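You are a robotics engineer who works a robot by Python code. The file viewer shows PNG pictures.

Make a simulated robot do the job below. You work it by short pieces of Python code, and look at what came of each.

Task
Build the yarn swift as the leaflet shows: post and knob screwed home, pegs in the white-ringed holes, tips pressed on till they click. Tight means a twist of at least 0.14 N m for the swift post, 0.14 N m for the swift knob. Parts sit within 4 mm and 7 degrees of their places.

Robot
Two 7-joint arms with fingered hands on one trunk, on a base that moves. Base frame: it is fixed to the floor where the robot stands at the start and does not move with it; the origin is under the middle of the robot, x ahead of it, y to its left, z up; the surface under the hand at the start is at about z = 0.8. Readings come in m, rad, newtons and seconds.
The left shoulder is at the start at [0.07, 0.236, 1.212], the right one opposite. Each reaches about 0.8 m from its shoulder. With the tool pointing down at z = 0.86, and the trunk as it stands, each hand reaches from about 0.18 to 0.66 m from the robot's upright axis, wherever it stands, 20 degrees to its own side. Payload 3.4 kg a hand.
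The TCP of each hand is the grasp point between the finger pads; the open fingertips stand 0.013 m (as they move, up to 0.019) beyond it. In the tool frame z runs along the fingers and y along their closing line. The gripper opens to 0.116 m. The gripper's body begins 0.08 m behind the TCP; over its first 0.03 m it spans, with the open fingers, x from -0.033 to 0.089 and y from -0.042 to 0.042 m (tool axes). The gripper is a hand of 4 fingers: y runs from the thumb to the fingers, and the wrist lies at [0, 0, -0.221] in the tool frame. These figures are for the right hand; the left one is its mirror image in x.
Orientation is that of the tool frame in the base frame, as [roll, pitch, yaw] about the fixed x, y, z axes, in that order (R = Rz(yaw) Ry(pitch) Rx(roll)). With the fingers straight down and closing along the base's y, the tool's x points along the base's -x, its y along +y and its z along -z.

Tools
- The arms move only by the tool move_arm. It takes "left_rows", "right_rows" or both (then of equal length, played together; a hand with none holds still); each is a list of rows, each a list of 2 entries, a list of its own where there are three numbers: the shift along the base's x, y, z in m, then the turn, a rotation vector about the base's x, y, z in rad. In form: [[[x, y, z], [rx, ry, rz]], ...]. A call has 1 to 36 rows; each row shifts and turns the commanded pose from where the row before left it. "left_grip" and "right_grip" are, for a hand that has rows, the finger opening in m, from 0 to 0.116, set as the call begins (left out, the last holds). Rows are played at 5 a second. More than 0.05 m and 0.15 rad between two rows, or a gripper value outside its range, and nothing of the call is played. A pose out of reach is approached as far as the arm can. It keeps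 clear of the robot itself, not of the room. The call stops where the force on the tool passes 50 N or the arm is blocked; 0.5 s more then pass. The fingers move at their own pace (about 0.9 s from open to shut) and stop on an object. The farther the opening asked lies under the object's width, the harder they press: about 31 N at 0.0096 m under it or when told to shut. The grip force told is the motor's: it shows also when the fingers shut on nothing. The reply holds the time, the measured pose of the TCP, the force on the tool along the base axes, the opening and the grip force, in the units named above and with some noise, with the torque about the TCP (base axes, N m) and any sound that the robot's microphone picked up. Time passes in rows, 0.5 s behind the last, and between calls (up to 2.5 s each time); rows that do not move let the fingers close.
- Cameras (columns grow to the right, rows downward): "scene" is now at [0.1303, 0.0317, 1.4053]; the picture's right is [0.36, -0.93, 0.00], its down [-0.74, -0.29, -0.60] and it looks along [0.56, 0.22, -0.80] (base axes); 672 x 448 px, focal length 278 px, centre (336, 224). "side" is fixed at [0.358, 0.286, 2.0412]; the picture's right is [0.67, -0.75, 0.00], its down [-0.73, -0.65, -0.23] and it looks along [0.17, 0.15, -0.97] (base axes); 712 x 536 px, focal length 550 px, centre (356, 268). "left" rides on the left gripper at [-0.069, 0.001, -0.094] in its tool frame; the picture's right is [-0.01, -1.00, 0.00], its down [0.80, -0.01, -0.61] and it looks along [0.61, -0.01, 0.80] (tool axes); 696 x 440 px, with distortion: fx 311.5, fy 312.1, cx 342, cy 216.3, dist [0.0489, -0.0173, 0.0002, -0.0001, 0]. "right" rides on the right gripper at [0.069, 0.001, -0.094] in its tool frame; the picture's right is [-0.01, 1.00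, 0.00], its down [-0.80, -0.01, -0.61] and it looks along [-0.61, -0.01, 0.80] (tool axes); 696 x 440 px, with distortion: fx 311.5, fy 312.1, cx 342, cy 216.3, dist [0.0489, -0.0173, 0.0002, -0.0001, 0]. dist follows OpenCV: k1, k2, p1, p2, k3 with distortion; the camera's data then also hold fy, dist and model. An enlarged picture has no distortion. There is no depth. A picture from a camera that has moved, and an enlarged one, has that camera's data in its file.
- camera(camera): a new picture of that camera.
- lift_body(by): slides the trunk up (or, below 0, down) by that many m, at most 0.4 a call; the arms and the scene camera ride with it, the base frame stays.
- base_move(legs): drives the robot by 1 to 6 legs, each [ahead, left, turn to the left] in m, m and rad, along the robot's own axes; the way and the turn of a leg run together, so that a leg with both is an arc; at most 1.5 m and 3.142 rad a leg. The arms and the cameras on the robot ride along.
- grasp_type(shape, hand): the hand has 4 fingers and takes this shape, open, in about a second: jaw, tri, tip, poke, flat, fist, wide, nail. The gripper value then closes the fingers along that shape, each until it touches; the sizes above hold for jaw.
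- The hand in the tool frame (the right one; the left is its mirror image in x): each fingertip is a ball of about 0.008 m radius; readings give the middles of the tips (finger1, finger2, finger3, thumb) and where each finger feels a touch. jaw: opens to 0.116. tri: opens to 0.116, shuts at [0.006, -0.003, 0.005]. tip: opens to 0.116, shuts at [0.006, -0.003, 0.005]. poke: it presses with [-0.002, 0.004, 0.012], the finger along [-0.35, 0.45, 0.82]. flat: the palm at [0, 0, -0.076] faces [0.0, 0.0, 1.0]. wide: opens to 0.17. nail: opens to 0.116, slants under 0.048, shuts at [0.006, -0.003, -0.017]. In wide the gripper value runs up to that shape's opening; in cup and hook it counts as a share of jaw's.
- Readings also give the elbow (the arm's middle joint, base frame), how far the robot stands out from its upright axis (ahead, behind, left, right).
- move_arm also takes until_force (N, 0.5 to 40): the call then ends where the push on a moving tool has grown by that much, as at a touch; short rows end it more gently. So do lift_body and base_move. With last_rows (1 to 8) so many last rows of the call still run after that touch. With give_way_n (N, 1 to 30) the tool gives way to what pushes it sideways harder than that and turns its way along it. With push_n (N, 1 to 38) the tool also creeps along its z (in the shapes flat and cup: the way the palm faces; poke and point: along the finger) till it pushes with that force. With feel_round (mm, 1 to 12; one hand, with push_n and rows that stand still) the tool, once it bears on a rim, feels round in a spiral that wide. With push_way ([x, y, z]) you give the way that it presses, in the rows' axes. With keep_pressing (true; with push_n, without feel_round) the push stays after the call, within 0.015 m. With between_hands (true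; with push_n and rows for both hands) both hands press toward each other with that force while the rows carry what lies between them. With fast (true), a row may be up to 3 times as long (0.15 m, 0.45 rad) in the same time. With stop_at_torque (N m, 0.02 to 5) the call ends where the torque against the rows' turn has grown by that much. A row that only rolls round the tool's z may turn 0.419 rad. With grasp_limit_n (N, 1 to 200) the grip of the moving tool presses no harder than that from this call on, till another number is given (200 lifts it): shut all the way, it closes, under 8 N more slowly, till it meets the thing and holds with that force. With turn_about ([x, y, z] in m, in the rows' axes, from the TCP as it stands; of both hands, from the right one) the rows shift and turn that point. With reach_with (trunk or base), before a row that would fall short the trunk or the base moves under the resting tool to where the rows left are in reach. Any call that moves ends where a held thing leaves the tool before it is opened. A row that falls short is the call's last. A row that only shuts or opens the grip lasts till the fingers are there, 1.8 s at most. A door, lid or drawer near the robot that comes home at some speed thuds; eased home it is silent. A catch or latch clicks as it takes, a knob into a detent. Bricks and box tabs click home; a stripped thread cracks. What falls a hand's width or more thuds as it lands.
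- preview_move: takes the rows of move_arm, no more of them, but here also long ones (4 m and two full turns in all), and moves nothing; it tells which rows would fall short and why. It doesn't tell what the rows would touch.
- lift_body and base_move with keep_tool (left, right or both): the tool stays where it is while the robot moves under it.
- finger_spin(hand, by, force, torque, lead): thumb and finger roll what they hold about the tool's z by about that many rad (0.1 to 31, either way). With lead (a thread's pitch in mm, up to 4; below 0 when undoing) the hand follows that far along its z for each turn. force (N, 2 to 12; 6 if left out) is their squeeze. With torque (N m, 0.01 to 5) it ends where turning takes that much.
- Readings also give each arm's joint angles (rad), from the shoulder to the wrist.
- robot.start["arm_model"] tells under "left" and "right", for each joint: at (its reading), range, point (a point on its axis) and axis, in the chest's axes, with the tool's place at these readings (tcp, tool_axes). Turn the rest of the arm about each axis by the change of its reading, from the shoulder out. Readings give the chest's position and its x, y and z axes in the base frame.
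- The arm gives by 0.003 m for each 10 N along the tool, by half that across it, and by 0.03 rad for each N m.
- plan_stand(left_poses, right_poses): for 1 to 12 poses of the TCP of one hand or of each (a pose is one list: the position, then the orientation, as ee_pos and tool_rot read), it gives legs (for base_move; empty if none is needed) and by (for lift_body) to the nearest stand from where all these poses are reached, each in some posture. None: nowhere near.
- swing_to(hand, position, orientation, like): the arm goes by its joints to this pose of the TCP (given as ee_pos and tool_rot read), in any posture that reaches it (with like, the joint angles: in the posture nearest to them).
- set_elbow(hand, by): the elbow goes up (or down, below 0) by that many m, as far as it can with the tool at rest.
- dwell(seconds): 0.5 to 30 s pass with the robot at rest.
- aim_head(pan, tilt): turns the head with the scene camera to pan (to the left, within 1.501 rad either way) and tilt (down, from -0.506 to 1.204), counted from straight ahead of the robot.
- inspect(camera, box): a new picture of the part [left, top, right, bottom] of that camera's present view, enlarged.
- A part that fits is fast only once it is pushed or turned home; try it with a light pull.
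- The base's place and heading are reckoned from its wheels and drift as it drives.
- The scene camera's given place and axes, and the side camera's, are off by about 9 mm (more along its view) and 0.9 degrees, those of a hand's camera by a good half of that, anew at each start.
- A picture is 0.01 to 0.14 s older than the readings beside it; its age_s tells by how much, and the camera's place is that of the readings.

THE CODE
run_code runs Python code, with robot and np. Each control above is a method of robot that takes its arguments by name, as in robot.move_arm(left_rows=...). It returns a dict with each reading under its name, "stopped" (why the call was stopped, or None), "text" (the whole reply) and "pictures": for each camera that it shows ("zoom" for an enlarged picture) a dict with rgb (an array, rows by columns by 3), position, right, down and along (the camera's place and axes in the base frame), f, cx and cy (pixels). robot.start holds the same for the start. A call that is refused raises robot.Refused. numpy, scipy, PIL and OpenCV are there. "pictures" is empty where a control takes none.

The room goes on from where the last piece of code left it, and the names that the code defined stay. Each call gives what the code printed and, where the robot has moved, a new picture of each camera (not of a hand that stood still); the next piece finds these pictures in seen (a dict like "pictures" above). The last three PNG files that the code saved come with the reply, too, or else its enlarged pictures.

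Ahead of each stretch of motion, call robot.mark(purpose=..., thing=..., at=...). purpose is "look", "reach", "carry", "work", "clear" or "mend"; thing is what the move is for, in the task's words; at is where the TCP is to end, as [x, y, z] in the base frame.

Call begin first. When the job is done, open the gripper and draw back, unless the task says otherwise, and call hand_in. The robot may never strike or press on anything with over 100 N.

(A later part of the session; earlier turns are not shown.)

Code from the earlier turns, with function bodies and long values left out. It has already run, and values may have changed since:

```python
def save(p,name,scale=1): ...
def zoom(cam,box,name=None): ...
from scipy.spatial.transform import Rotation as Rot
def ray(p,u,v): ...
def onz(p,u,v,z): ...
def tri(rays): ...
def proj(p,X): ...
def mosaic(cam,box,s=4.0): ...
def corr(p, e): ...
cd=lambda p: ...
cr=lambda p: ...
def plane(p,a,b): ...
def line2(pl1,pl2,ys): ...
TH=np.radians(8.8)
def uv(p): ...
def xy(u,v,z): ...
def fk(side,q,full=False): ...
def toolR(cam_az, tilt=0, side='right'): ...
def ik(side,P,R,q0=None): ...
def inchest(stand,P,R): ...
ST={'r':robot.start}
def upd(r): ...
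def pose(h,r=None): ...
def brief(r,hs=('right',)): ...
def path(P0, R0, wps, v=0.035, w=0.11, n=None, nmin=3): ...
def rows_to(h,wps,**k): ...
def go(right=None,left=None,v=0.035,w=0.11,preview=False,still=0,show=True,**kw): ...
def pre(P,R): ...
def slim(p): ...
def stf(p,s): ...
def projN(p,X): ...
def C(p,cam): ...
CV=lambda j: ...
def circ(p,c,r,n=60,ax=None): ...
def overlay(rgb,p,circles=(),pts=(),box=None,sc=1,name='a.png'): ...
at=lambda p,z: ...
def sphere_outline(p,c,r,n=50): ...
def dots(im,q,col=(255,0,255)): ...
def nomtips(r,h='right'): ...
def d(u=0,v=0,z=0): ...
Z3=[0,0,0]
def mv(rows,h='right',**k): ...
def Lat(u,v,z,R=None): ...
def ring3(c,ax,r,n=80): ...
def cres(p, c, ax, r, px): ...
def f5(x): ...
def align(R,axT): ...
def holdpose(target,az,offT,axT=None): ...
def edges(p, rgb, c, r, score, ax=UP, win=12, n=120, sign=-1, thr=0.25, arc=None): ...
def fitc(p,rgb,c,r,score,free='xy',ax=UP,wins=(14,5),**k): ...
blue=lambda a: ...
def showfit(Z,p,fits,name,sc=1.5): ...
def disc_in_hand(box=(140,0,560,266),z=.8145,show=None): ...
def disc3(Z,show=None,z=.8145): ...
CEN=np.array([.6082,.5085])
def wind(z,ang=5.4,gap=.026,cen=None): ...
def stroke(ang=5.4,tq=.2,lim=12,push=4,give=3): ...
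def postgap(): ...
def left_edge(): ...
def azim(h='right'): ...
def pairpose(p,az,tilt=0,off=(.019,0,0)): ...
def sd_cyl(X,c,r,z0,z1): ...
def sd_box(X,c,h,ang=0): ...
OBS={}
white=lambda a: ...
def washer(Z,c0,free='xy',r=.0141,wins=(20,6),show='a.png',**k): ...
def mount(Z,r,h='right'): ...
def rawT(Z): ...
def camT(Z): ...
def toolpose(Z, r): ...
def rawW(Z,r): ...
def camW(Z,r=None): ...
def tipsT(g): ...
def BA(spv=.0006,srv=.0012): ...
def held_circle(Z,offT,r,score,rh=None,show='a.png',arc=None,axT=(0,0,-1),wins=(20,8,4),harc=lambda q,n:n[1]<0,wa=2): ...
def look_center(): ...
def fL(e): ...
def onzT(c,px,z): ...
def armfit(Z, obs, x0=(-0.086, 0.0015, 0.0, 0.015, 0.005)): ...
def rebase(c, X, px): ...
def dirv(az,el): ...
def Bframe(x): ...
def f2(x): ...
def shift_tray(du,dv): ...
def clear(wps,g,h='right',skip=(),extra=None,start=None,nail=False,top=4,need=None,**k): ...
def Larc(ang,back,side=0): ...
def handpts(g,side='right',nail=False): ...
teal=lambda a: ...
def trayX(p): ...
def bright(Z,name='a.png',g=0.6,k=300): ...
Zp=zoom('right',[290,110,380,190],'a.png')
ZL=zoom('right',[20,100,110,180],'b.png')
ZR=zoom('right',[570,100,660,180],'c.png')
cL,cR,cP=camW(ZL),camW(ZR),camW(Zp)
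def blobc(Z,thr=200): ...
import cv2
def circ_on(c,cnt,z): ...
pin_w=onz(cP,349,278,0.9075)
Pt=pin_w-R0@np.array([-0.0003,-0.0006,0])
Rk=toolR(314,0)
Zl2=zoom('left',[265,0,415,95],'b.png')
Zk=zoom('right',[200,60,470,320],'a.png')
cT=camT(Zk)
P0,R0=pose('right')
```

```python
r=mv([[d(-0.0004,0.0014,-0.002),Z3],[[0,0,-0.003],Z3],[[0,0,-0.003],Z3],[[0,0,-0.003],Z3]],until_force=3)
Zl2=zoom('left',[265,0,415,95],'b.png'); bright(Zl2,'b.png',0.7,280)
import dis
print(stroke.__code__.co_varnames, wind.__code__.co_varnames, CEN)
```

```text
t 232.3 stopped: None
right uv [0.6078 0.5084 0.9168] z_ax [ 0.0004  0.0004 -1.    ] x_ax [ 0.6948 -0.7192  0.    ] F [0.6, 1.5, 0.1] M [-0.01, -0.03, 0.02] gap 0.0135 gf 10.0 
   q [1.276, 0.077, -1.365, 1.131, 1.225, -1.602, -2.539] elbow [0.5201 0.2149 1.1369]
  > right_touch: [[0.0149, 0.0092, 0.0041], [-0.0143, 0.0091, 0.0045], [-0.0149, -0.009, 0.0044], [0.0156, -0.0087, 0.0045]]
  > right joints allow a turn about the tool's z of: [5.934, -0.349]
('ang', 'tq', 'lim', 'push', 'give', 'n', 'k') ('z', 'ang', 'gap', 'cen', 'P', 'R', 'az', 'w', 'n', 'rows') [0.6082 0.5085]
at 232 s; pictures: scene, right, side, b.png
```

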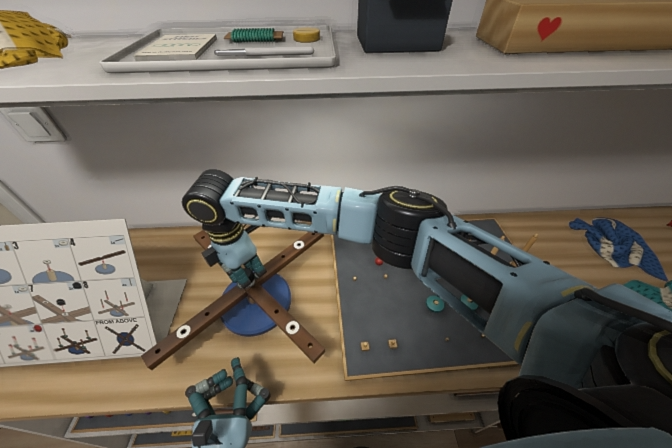

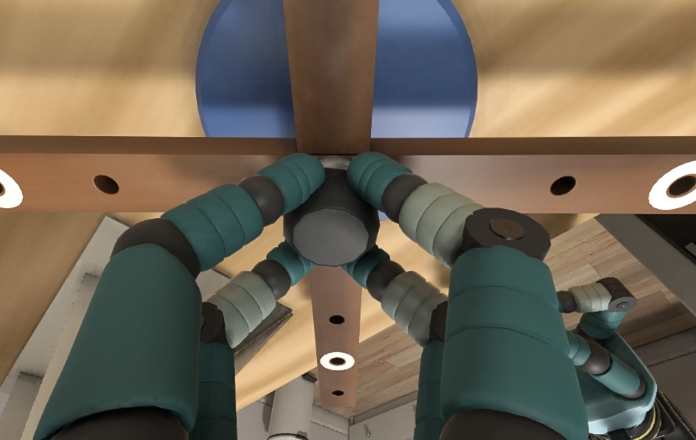

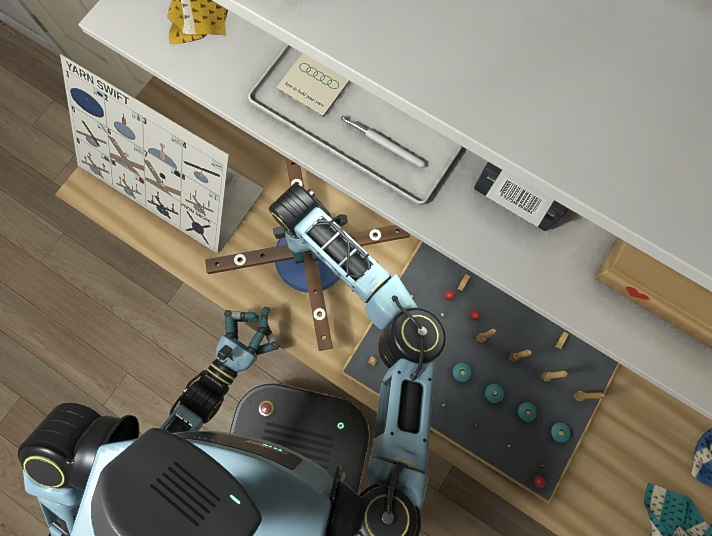

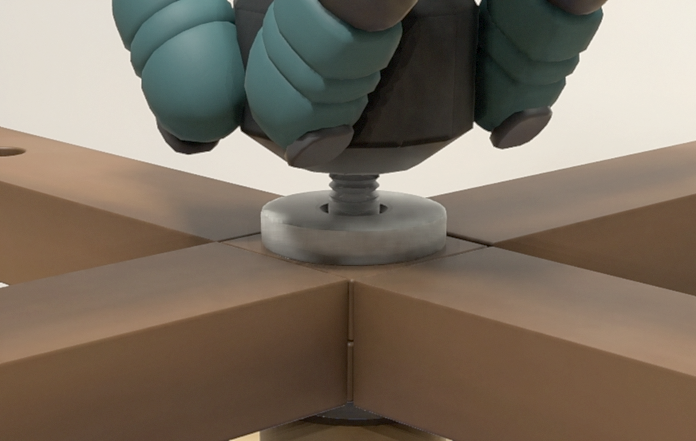

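```python
robot.mark(purpose='work',thing='swift knob',at=xy(0.608,0.5085,0.911).tolist())
r=stroke(5.6,0.15,10,4,3)
Zl2=zoom('left',[265,0,415,95],'b.png'); bright(Zl2,'b.png',0.7,280)
```

```text
t 236.4 stopped: None
right uv [0.6085 0.5097 0.9148] z_ax [-0.0001 -0.0006 -1.    ] x_ax [ 0.9931 -0.1173 -0.    ] F [0.3, 0.1, 2.9] M [0.02, -0.13, 0.04] gap 0.0136 gf 10.2 
   q [0.841, -0.229, -0.576, 1.121, 0.302, -1.93, 2.707] elbow [0.4454 0.2614 1.0561]
  > right_touch: [[0.0156, 0.0108, 0.0042], [-0.0147, 0.0092, 0.0054], [-0.0154, -0.0099, 0.0039], [0.0149, -0.0092, 0.0042]]
  > right joints allow a turn about the tool's z of: [0.349, -5.934]
at 236 s; pictures: scene, right, side, b.png
```

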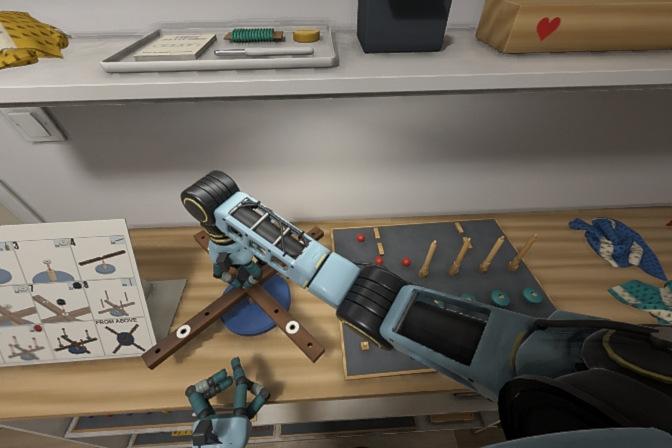

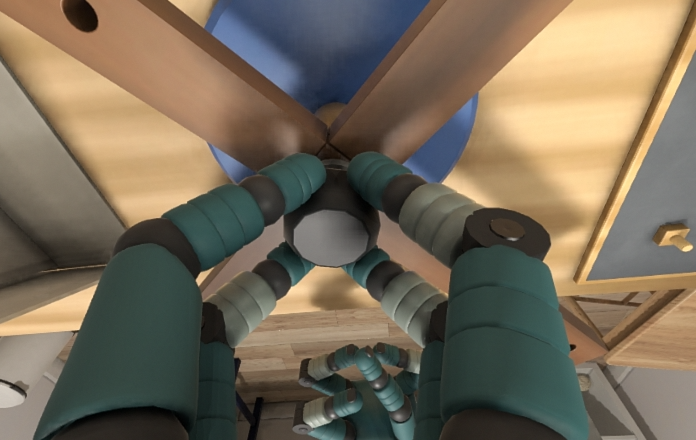

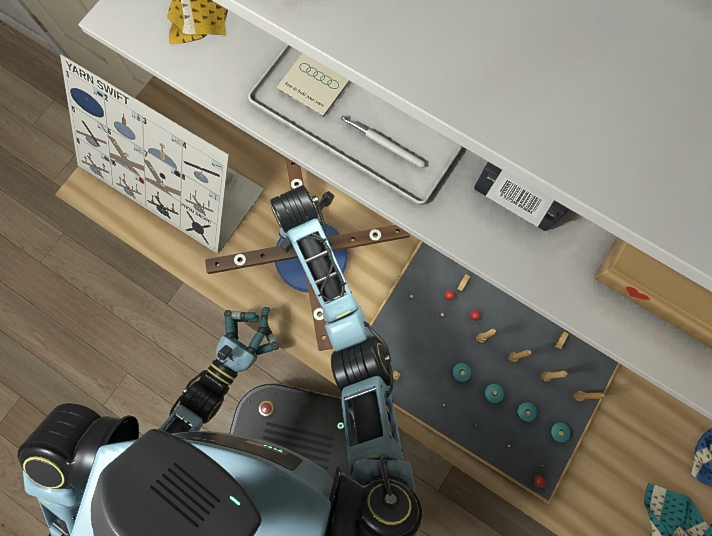

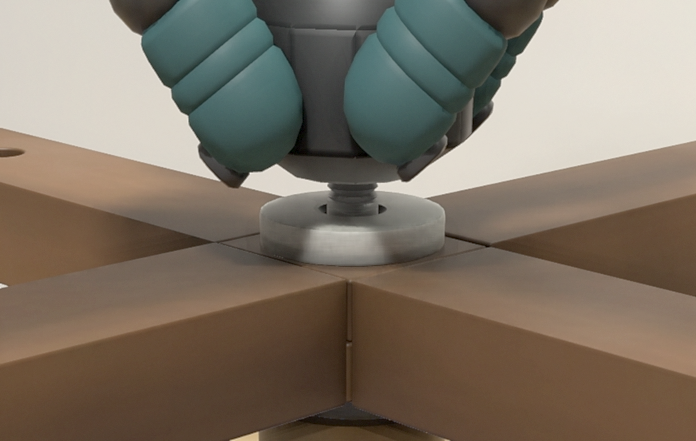

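```python
RL=toolR(0,63,'left')
PL=Lat(0.538,0.509,0.836,RL); print(PL, uv(PL) if not isinstance(PL,tuple) else None)
PL0,RL0=pose('left')
wl=[(PL,RL)]
try: clear(wl,0.03,h='left',nail=True,skip=('Lhand','Lcam','disc'))
except Exception as e: print(e)
go(left=wl,preview=True)
print(OBS['A'],OBS['B'])
```

```text
(array([0.4475, 0.5843, 0.8381]), array([[-0.4486, -0.153 ,  0.8805],
       [-0.0695,  0.9882,  0.1363],
       [-0.891 ,  0.    , -0.454 ]])) None
setting an array element with a sequence. The requested array has an inhomogeneous shape after 2 dimensions. The detected shape was (2, 3) + inhomogeneous part.
Traceback (most recent call last):
  File "code16", line 37, in go
    N=max(len(rows_to(h,p,v=v,w=w)) for h,p in W.items())
  File "code16", line 37, in <genexpr>
    N=max(len(rows_to(h,p,v=v,w=w)) for h,p in W.items())
              ~~~~~~~^^^^^^^^^^^^^
  File "code16", line 34, in rows_to
    return path(*pose(h),wps,**k)
  File "code16", line 21, in path
    Ps=[P0]+[np.array(p,float) for p,_ in wps];Rs=[R0]
             ~~~~~~~~^^^^^^^^^
ValueError: setting an array element with a sequence. The requested array has an inhomogeneous shape after 2 dimensions. The detected shape was (2, 3) + inhomogeneous part.
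at 236 s; pictures: none, as the robot has not moved
```

```python
wl=[Lat(0.538,0.509,0.836,RL)]
try: clear(wl,0.03,h='left',nail=True,skip=('Lhand','Lcam','disc'))
except Exception as e: print(e)
go(left=wl,preview=True)
def windrows(z,ang=5.6,cen=None):
    cen=CEN if cen is None else cen
    P,R=pose('right'); az=np.degrees(np.arctan2(R[1,0],R[0,0]))-TH
    w=Rot.from_matrix(toolR(az,0)@R.T).as_rotvec()
    n=int(np.ceil(ang/0.415))
    return [[Z3,Z3],[(xy(cen[0],cen[1],z)-P).tolist(),w.tolist()]]+[[Z3,[0,0,ang/n]]]*n
print(TH, windrows(0.9145)[:3])
```

```text
6 rows; [('A', 1, 'finger', 6), ('bench', 23, 'finger', 6), ('B', 26, 'finger', 6), ('post', 47, 'finger', 6)]
path not clear: A
6 every row is in reach
left fingertips at the last pose, as now bent (base frame): [[0.436, 0.594, 0.866], [0.42, 0.592, 0.831], [0.423, 0.566, 0.832], [0.454, 0.584, 0.837]]
0.15358897417550102 [[[0, 0, 0], [0, 0, 0]], [[-0.0001527961546400336, -0.0012398824064759895, -0.00029999999999996696], [0.0005895356621509137, 6.59796350669267e-05, 0.15090833646095675]], [[0, 0, 0], [0, 0, 0.39999999999999997]]]
at 236 s; pictures: scene, side
```

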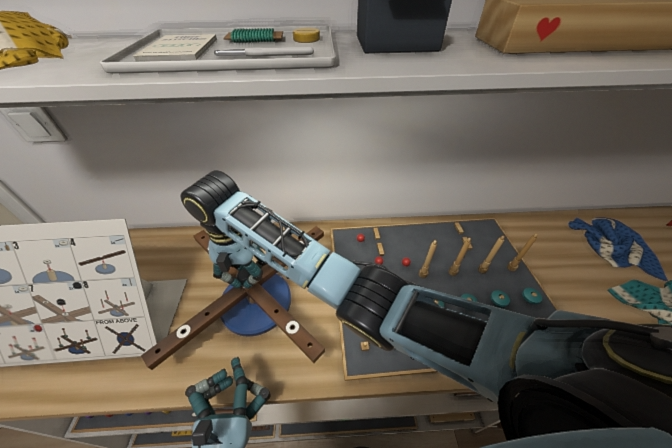

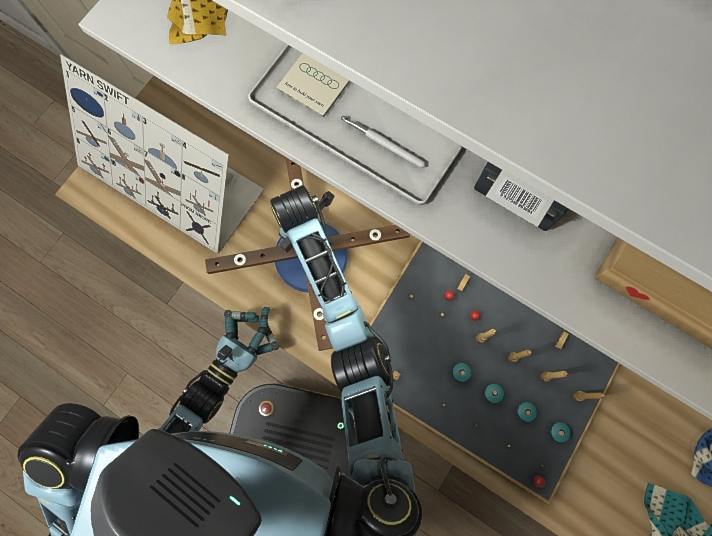

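```python
Za=zoom('side',[205,295,295,375],'a.png'); Zb=zoom('scene',[175,345,285,445],'b.png'); Zc=zoom('right',[270,330,450,440],'c.png')
print(uv(pose('left')[0]))
```

```text
[0.4386 0.5091 0.8776]
at 236 s; pictures: a.png, b.png, c.png
```

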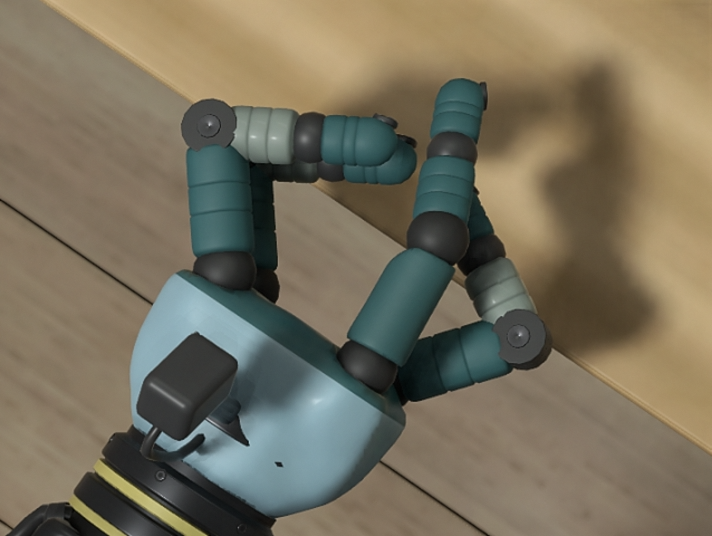

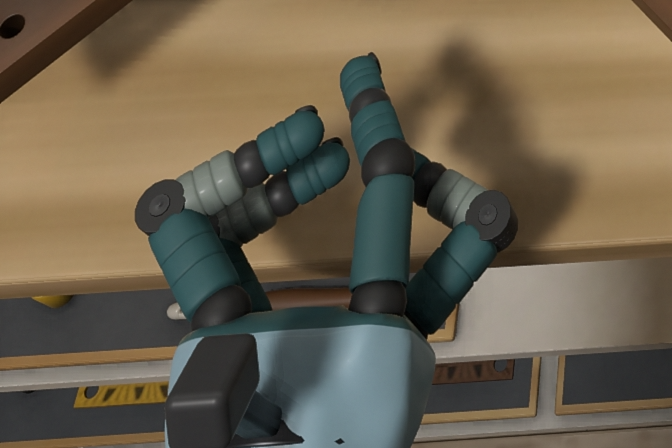

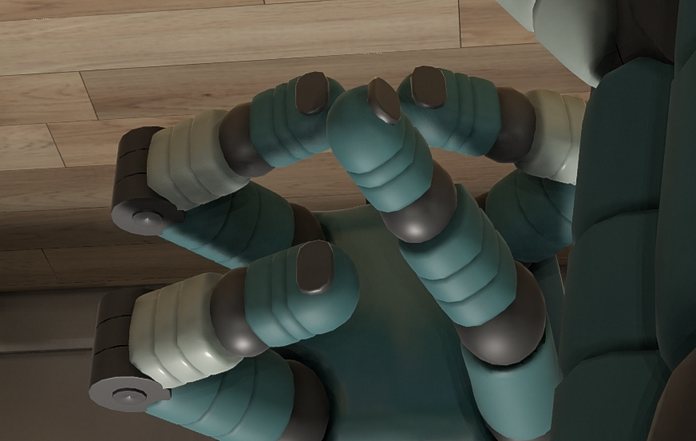

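```python
ca,cb=C(Za,'side'),C(Zb,'scene'); PL0,RL0=pose('left')
tip,_=tri([ray(ca,461,102),ray(cb,360,75)]); print('tip',RL0.T@(tip-PL0))
k1,e1=tri([ray(ca,209,124),ray(cb,160,206)]); k2,e2=tri([ray(ca,521,335),ray(cb,488,213)])
print(RL0.T@(k1-PL0),e1,RL0.T@(k2-PL0),e2)
# poke hand as spheres in the left tool frame
def seg(a,b,r,n=6): return [(np.array(a)*(1-t)+np.array(b)*t,r) for t in np.linspace(0,1,n)]
POKE=[]
for x,s in ((-0.019,1),(0.019,1),(0.019,-1)):
    kn_=(x,s*0.057,-0.045); POKE+=seg((x,s*0.0125,-0.0215),kn_,0.009)+seg(kn_,(x,s*0.028,-0.076),0.0105)+seg((x-0.004,s*0.057,-0.045),(x+0.004,s*0.057,-0.045),0.011,2)
POKE+=seg((0,0,0.006),(-0.019,-0.028,-0.076),0.011)
def pokeclear(P,R,names=('A','B','post','bench','disc')):
    out={}
    X=np.array([uv(P+R@p) for p,_ in POKE]); rr=np.array([r for _,r in POKE])
    for n in names:
        o=OBS[n]; dd=(sd_cyl(X,*o[1:]) if o[0]=='c' else sd_box(X,*o[1:]))-rr
        if n=='disc': dd=dd[:-6]
        out[n]=round(float(dd.min())*1000)
    return out
for t in (63,70,75):
    for u in (0.531,0.538): print(t,u,pokeclear(*Lat(u,0.509,0.830,toolR(0,t,'left'))))
```

```text
tip [-0.0018 -0.0003  0.0054]
[-0.0227  0.0572 -0.045 ] [0.0001, 0.0001] [ 0.0118 -0.0565 -0.0449] [0.0, 0.0]
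63 0.531 {'A': 16, 'B': 35, 'post': 51, 'bench': 16, 'disc': 18}
63 0.538 {'A': 11, 'B': 31, 'post': 44, 'bench': 16, 'disc': 12}
70 0.531 {'A': 19, 'B': 40, 'post': 51, 'bench': 12, 'disc': 17}
70 0.538 {'A': 14, 'B': 36, 'post': 44, 'bench': 12, 'disc': 10}
75 0.531 {'A': 22, 'B': 43, 'post': 51, 'bench': 9, 'disc': 16}
75 0.538 {'A': 17, 'B': 40, 'post': 44, 'bench': 9, 'disc': 9}
at 236 s; pictures: none, as the robot has not moved
```

```python
def windrows(z,ang=5.6,cen=None):
    cen=CEN if cen is None else cen
    P,R=pose('right'); az=np.degrees(np.arctan2(R[1,0],R[0,0])-TH)
    w=Rot.from_matrix(toolR(az,0)@R.T).as_rotvec()
    n=int(np.ceil(ang/0.415))
    return [[Z3,Z3],[(xy(cen[0],cen[1],z)-P).tolist(),w.tolist()]]+[[Z3,[0,0,ang/n]]]*n
RL=toolR(0,66,'left')
rr=windrows(0.9148,5.6,(0.608,0.509)); print(rr[1])
lr=path(*pose('left'),[Lat(0.534,0.509,0.834,RL)],n=len(rr))
print(len(rr),len(lr))
robot.mark(purpose='work',thing='swift knob',at=xy(0.608,0.509,0.912).tolist())
r=upd(robot.move_arm(right_rows=rr,left_rows=lr,right_grip=0.032)); brief(r,('right','left'))
r=mv([[Z3,Z3]]*4,h='left',push_n=10,push_way=[0,0,-1],keep_pressing=True)
print(uv(pose('left')[0]),r['left_wrist_force'])
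Zk=zoom('right',[200,60,470,320],'a.png'); bright(Zk)
```

```text
[[-0.0004269347490712949, -0.0007763653830095141, 0.0], [0.0005922695917415156, 2.1330921056861762e-05, -1.1141226012328824e-18]]
16 16
t 240.4 stopped: None
right uv [0.6057 0.5078 0.9129] z_ax [-0.0026 -0.0025 -1.    ] x_ax [ 0.6977 -0.7164  0.    ] F [-0.4, 0.5, 0.2] M [0.03, 0.04, 0.0] gap 0.0324 gf 0.0 
   q [1.237, 0.068, -1.311, 1.127, 1.171, -1.634, -2.555] elbow [0.5194 0.2147 1.1294]
left uv [0.5292 0.5084 0.8374] z_ax [ 0.9152  0.0005 -0.403 ] x_ax [-0.403   0.0044 -0.9152] F [0.3, -0.4, -0.1] M [0.01, -0.02, 0.0] gap 0.0 gf 0.0 
   q [-0.471, -0.016, -0.393, 2.004, -0.173, -0.412, 1.548] elbow [0.0193 0.5098 0.9594]
  > left joints allow a turn about the tool's z of: [6.283, -0.524]
  > right joints allow a turn about the tool's z of: [5.934, -0.349]
t 241.9 stopped: None
left uv [0.528  0.507  0.8319] z_ax [ 0.9188 -0.0006 -0.3947] x_ax [-0.3947  0.0039 -0.9188] F [-1.6, -1.5, 12.1] M [0.03, -0.16, -0.03] gap 0.0 gf 0.2 
   q [-0.469, -0.016, -0.387, 1.977, -0.168, -0.379, 1.55] elbow [0.0202 0.5082 0.9552]
  > left_mean force: [-0.87, -0.8, 5.93]
  > left_touch: [-, -, -, [0.0054, -0.0015, 0.0126]]
  > right_mean force: [0.08, -0.15, 0.01]
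  > left joints allow a turn about the tool's z of: [6.283, -0.524]
[0.528  0.507  0.8319] [-1.6, -1.5, 12.1]
at 242 s; pictures: scene, right, left, side, a.png
```

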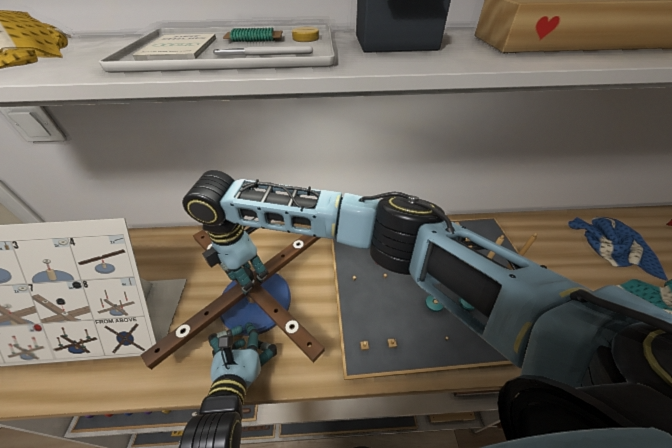

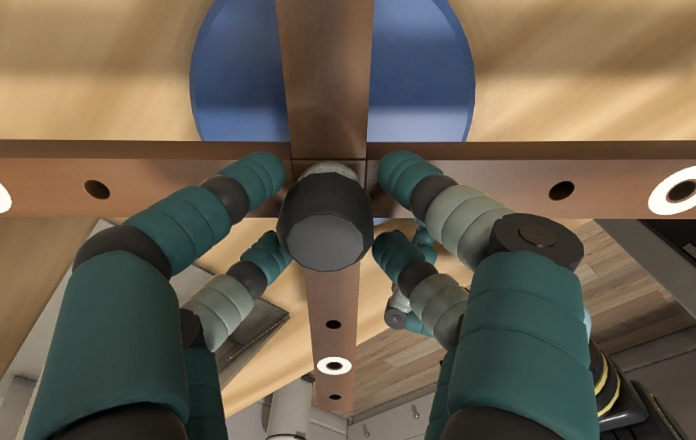

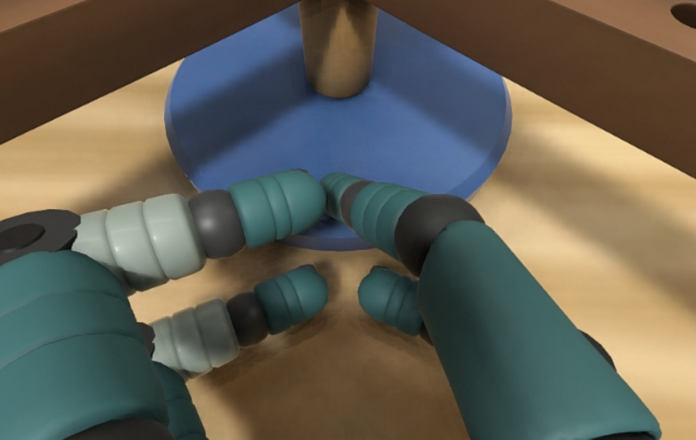

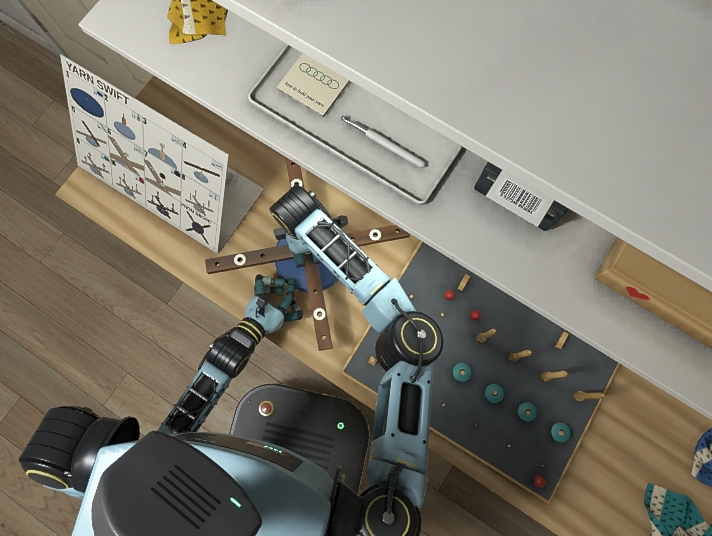

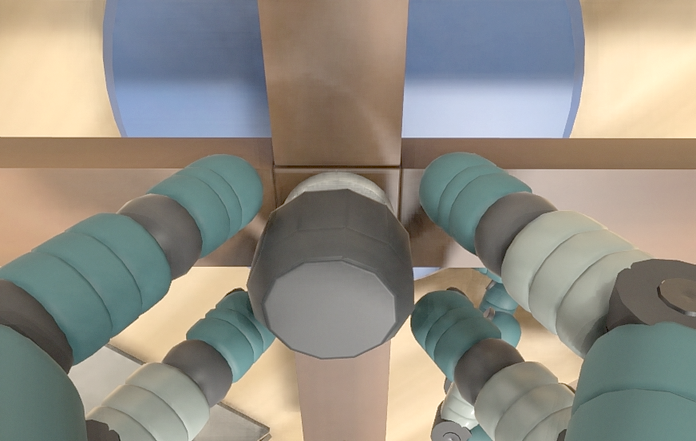

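```python
def stroke2(ang=5.6,tq=0.2,lim=11,cen=(0.608,0.5087),z=None):
    P,R=pose('right'); corr=xy(cen[0],cen[1],P[2] if z is None else z)-P
    n=int(np.ceil(ang/0.415))
    rows=[[corr.tolist(),Z3]]+[[Z3,Z3]]*2+[[Z3,[0,0,-ang/n]]]*n
    return mv(rows,right_grip=0,grasp_limit_n=lim,push_n=4,push_way=[0,0,-1],give_way_n=3,stop_at_torque=tq)
r=stroke2(z=0.9145)
print(r['right_moment'],r['left_wrist_force'])
Zk=zoom('right',[200,60,470,320],'a.png'); bright(Zk)
```

```text
t 246.1 stopped: None
right uv [0.6089 0.5087 0.9116] z_ax [-0.0008  0.0017 -1.    ] x_ax [ 0.9927 -0.1203 -0.001 ] F [-0.4, -1.7, 3.7] M [-0.02, 0.06, 0.01] gap 0.0158 gf 10.9 
   q [0.812, -0.284, -0.485, 1.105, 0.182, -1.934, 2.644] elbow [0.4347 0.2755 1.0495]
  > left_touch: [-, -, -, [0.0062, -0.003, 0.0126]]
  > right_touch: [[0.0146, 0.0105, 0.0034], [-0.0153, 0.0108, 0.0034], [-0.015, -0.0109, 0.0042], [0.0139, -0.0107, 0.0029]]
  > right joints allow a turn about the tool's z of: [0.175, -5.934]
[-0.02, 0.06, 0.01] [-1.2, 3.5, 11.8]
at 246 s; pictures: scene, right, side, a.png
```

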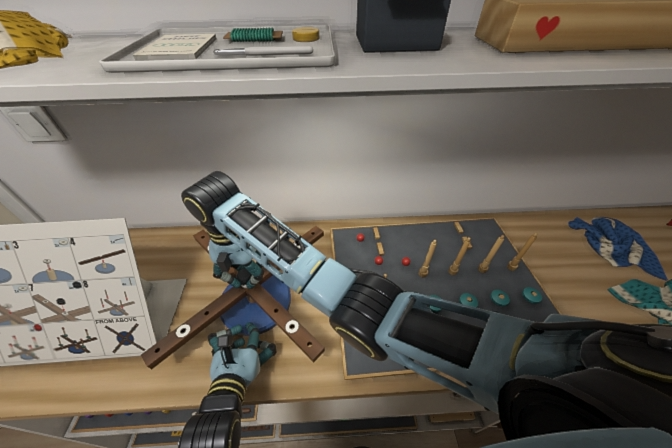

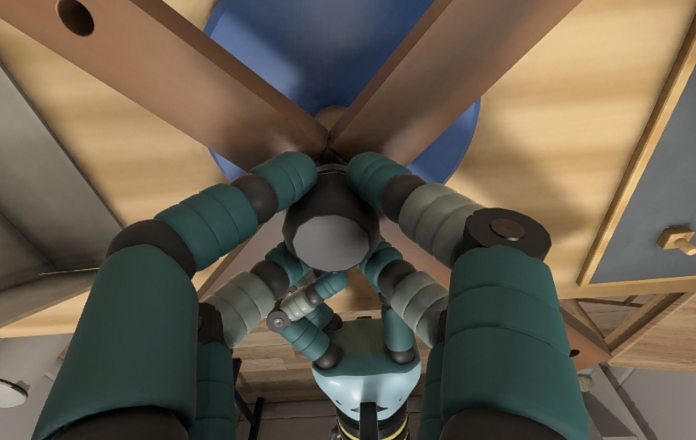

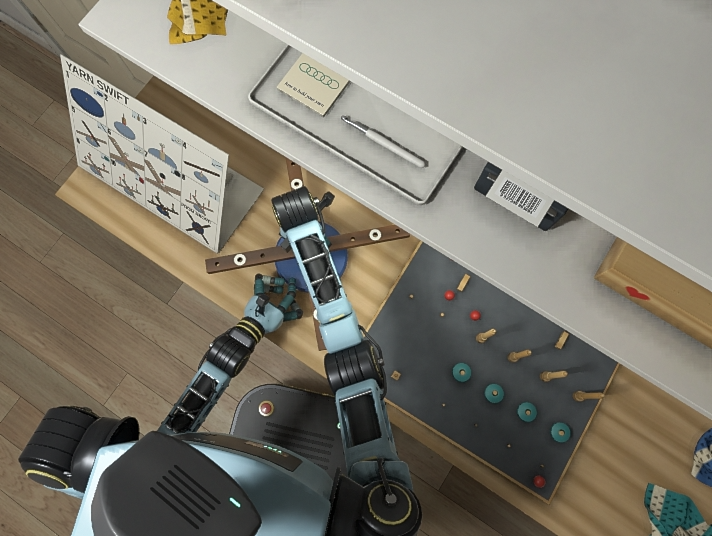

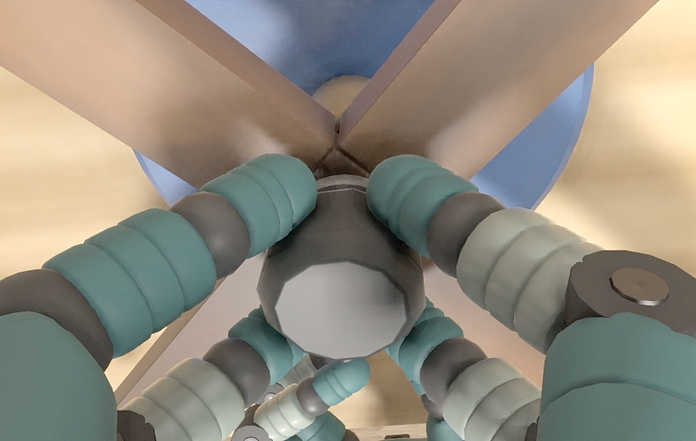

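```python
zk=0.9137
def knobgap():
    Z=zoom('right',[200,60,470,320],'a.png'); bright(Z); return Z
for i in range(2):
    r=mv(windrows(zk+0.001,5.6,(0.6085,0.509)),right_grip=0.032)
    Zk=knobgap(); bright(Zk,'b.png' if i==0 else 'c.png')
    r=stroke2(z=zk); zk-=0.0011
    if r['stopped']: break
Zk=knobgap()
```

```text
t 250.6 stopped: None
right uv [0.6078 0.5072 0.9138] z_ax [-0.0026 -0.0039 -1.    ] x_ax [ 0.6934 -0.7205  0.001 ] F [-0.8, -0.2, 0.0] M [0.01, 0.01, 0.03] gap 0.0336 gf 0.1 
   q [1.246, 0.058, -1.318, 1.105, 1.178, -1.628, -2.559] elbow [0.5128 0.2191 1.1286]
  > left_touch: [-, -, -, [0.0071, -0.0017, 0.0128]]
  > right joints allow a turn about the tool's z of: [5.934, -0.349]
t 254.7 stopped: None
right uv [0.6053 0.5098 0.9092] z_ax [-0.0037  0.0031 -1.    ] x_ax [ 0.9926 -0.1213 -0.004 ] F [-5.1, 2.6, 3.4] M [0.02, -0.01, 0.03] gap 0.0166 gf 10.8 
   q [0.808, -0.276, -0.499, 1.11, 0.199, -1.932, 2.653] elbow [0.4355 0.2672 1.0522]
  > left_touch: [-, -, -, [0.006, -0.0033, 0.0127]]
  > right_touch: [[0.0151, 0.0121, 0.0037], [-0.014, 0.0079, 0.0027], [-0.014, -0.0077, 0.0036], [0.0158, -0.0122, 0.0045]]
  > right joints allow a turn about the tool's z of: [0.175, -5.934]
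t 259.2 stopped: None
right uv [0.611  0.5065 0.9135] z_ax [-0.0033 -0.006  -1.    ] x_ax [ 0.6984 -0.7157  0.002 ] F [-0.7, -0.5, 0.5] M [-0.01, 0.0, 0.0] gap 0.0327 gf 0.1 
   q [1.232, 0.059, -1.297, 1.098, 1.155, -1.635, -2.581] elbow [0.5145 0.2187 1.1291]
  > left_touch: [-, -, -, [0.0055, -0.003, 0.0126]]
  > right joints allow a turn about the tool's z of: [5.934, -0.349]
t 263.3 stopped: None
right uv [0.6095 0.5072 0.9098] z_ax [ 0.0059 -0.0013 -1.    ] x_ax [ 0.9926 -0.1213  0.006 ] F [4.0, 0.8, 3.0] M [0.01, 0.06, 0.04] gap 0.0163 gf 11.0 
   q [0.794, -0.302, -0.463, 1.103, 0.136, -1.925, 2.627] elbow [0.4276 0.2717 1.0498]
  > left_touch: [-, -, -, [0.0063, -0.001, 0.0115]]
  > right_touch: [[0.0142, 0.0093, 0.0025], [-0.0154, 0.0111, 0.004], [-0.0151, -0.0111, 0.0046], [0.0145, -0.0096, 0.0041]]
  > right joints allow a turn about the tool's z of: [0.0, -5.934]
at 263 s; pictures: scene, right, side, b.png, c.png, a.png
```

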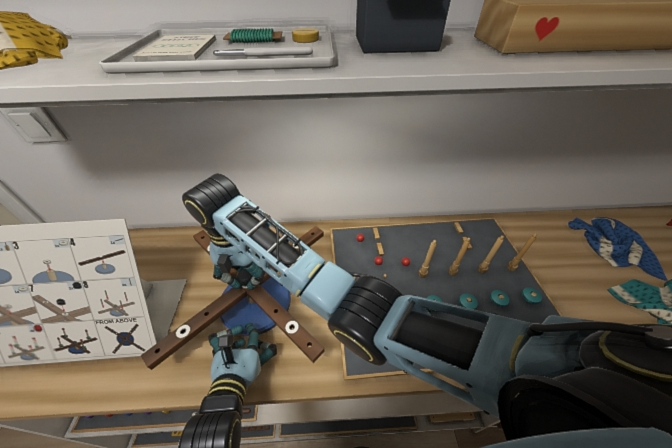

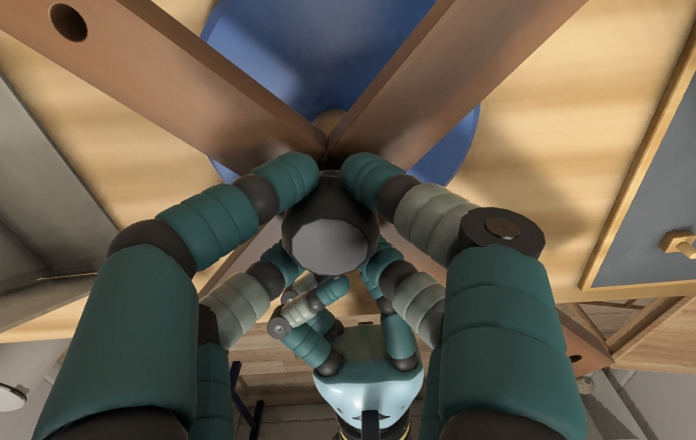

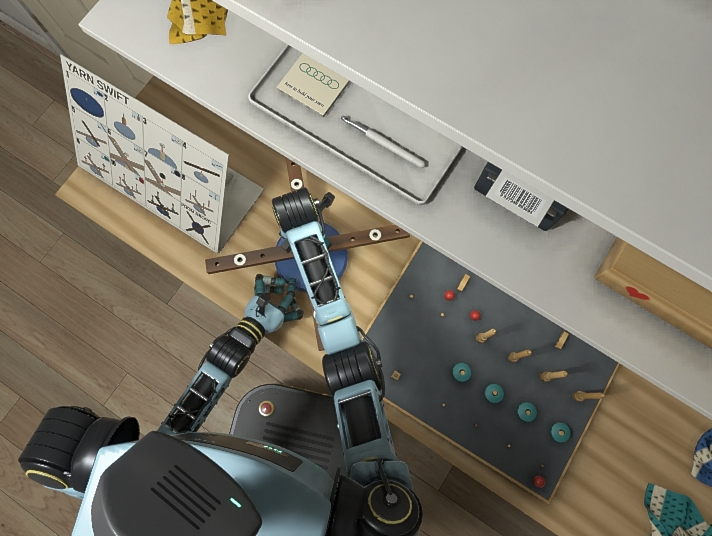

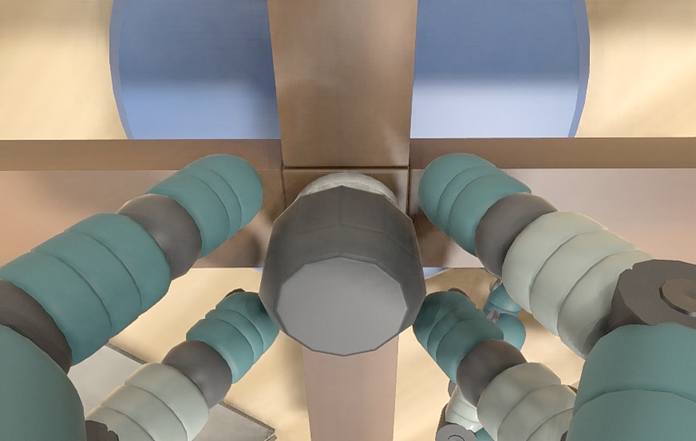

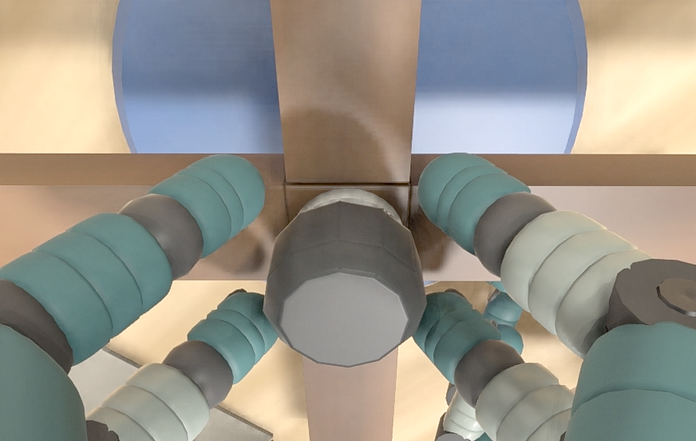

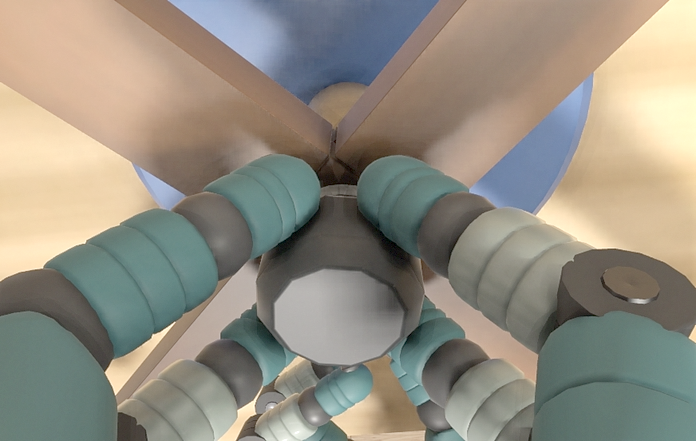

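```python
def windrows2(z,ang=5.6,cen=(0.608,0.5087)):
    # aim from the commanded pose: measured pose less the give under the present force
    P,R=pose('right'); F=np.array(ST['r']['right_wrist_force'])
    Pc=P-F*np.array([0.0003,0.0003,0.0003])
    az=np.degrees(np.arctan2(R[1,0],R[0,0])-TH)
    w=Rot.from_matrix(toolR(az,0)@R.T).as_rotvec()*0.5
    n=int(np.ceil(ang/0.415))
    return [[Z3,Z3],[(xy(cen[0],cen[1],z)-Pc).tolist(),w.tolist()]]+[[Z3,[0,0,ang/n]]]*n
for i in range(2):
    r=mv(windrows2(zk+0.0005,5.6,(0.6085,0.509)),right_grip=0.033)
    Zk=knobgap(); bright(Zk,'b.png' if i==0 else 'c.png')
    r=stroke2(z=zk); zk-=0.0011
    if r['stopped']: break
Zk=knobgap()
```

```text
t 269.0 stopped: None
right uv [0.608  0.5119 0.9101] z_ax [-0.0047 -0.0046 -1.    ] x_ax [ 0.6977 -0.7164  0.    ] F [-0.1, 1.1, -0.1] M [0.01, -0.01, -0.02] gap 0.0335 gf 0.0 
   q [1.246, 0.044, -1.326, 1.075, 1.18, -1.614, -2.574] elbow [0.5141 0.2205 1.1315]
  > left_touch: [-, -, -, [0.0072, -0.0017, 0.0118]]
  > right joints allow a turn about the tool's z of: [5.934, -0.349]
t 272.3 stopped: stopped in row 15 (right hand): the torque grew by the amount asked; the commanded pose is now the measured one
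right uv [0.6076 0.5078 0.9065] z_ax [-0.0013 -0.0013 -1.    ] x_ax [-0.2257  0.9742 -0.001 ] F [-0.4, -0.9, 0.8] M [0.0, 0.01, -0.23] gap 0.0151 gf 10.6 
   q [0.962, -0.086, -0.843, 1.103, 0.644, -1.838, 0.941] elbow [0.4764 0.2374 1.0706]
  > left_touch: [-, -, -, [0.0063, -0.0011, 0.0119]]
  > right_touch: [[0.0161, 0.01, 0.0027], [-0.015, 0.0085, 0.0031], [-0.014, -0.0093, 0.0044], [0.0163, -0.0084, 0.0037]]
  > right joints allow a turn about the tool's z of: [2.269, -4.014]
  > stopped in row 15 (right hand): the torque grew by the amount asked; the commanded pose is now the measured one
at 272 s; pictures: scene, right, side, b.png, a.png
```

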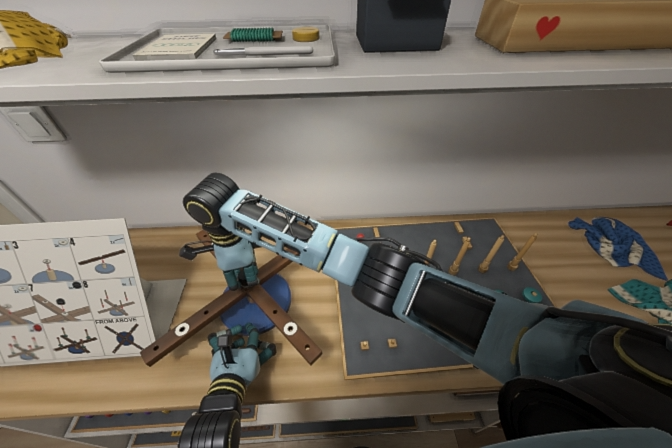

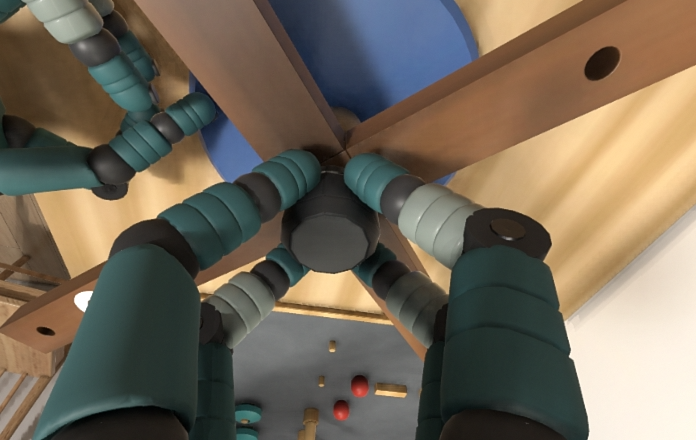

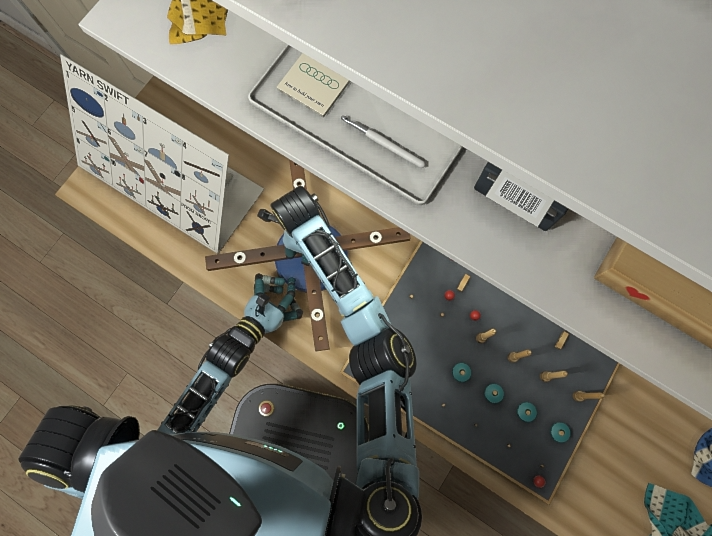

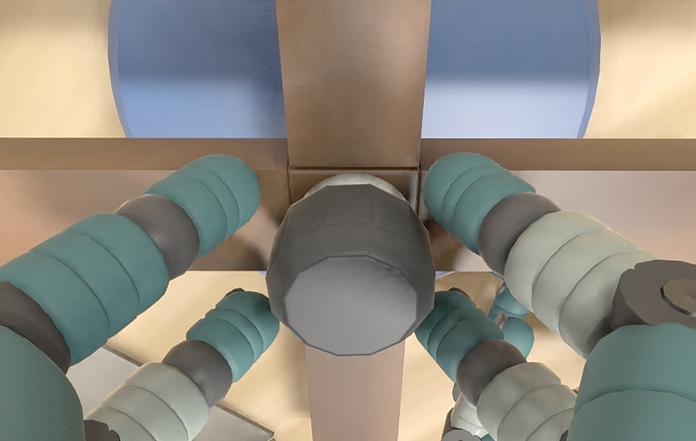

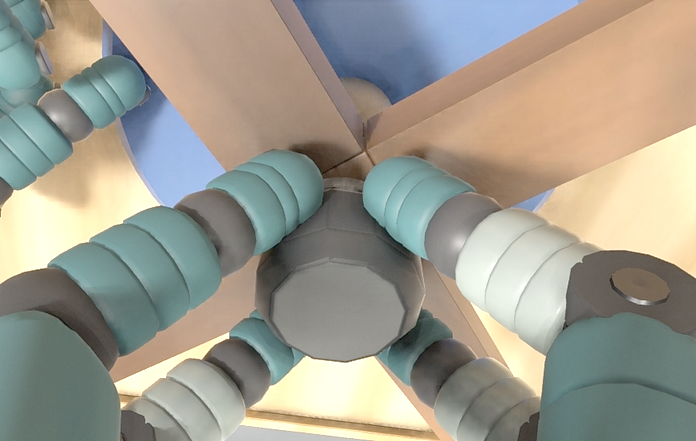

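```python
for i in range(10):
    r=upd(robot.move_arm(right_rows=[[Z3,[0,0,-0.02]]]*2))
    print(i,r['right_moment'],r['right_wrist_force'],round(azim(),1),r['left_wrist_force'],r['stopped'])
    if r['right_moment'][2]>=0.21: break
Zk=knobgap()
```

```text
0 [-0.02, 0.03, -0.01] [-0.9, -1.8, -0.7] 101.9 [-1.0, 0.9, 10.0] None
1 [-0.04, 0.05, 0.21] [-0.9, -1.9, 0.7] 99.8 [-1.9, 0.9, 11.1] None
at 274 s; pictures: scene, right, side, a.png
```

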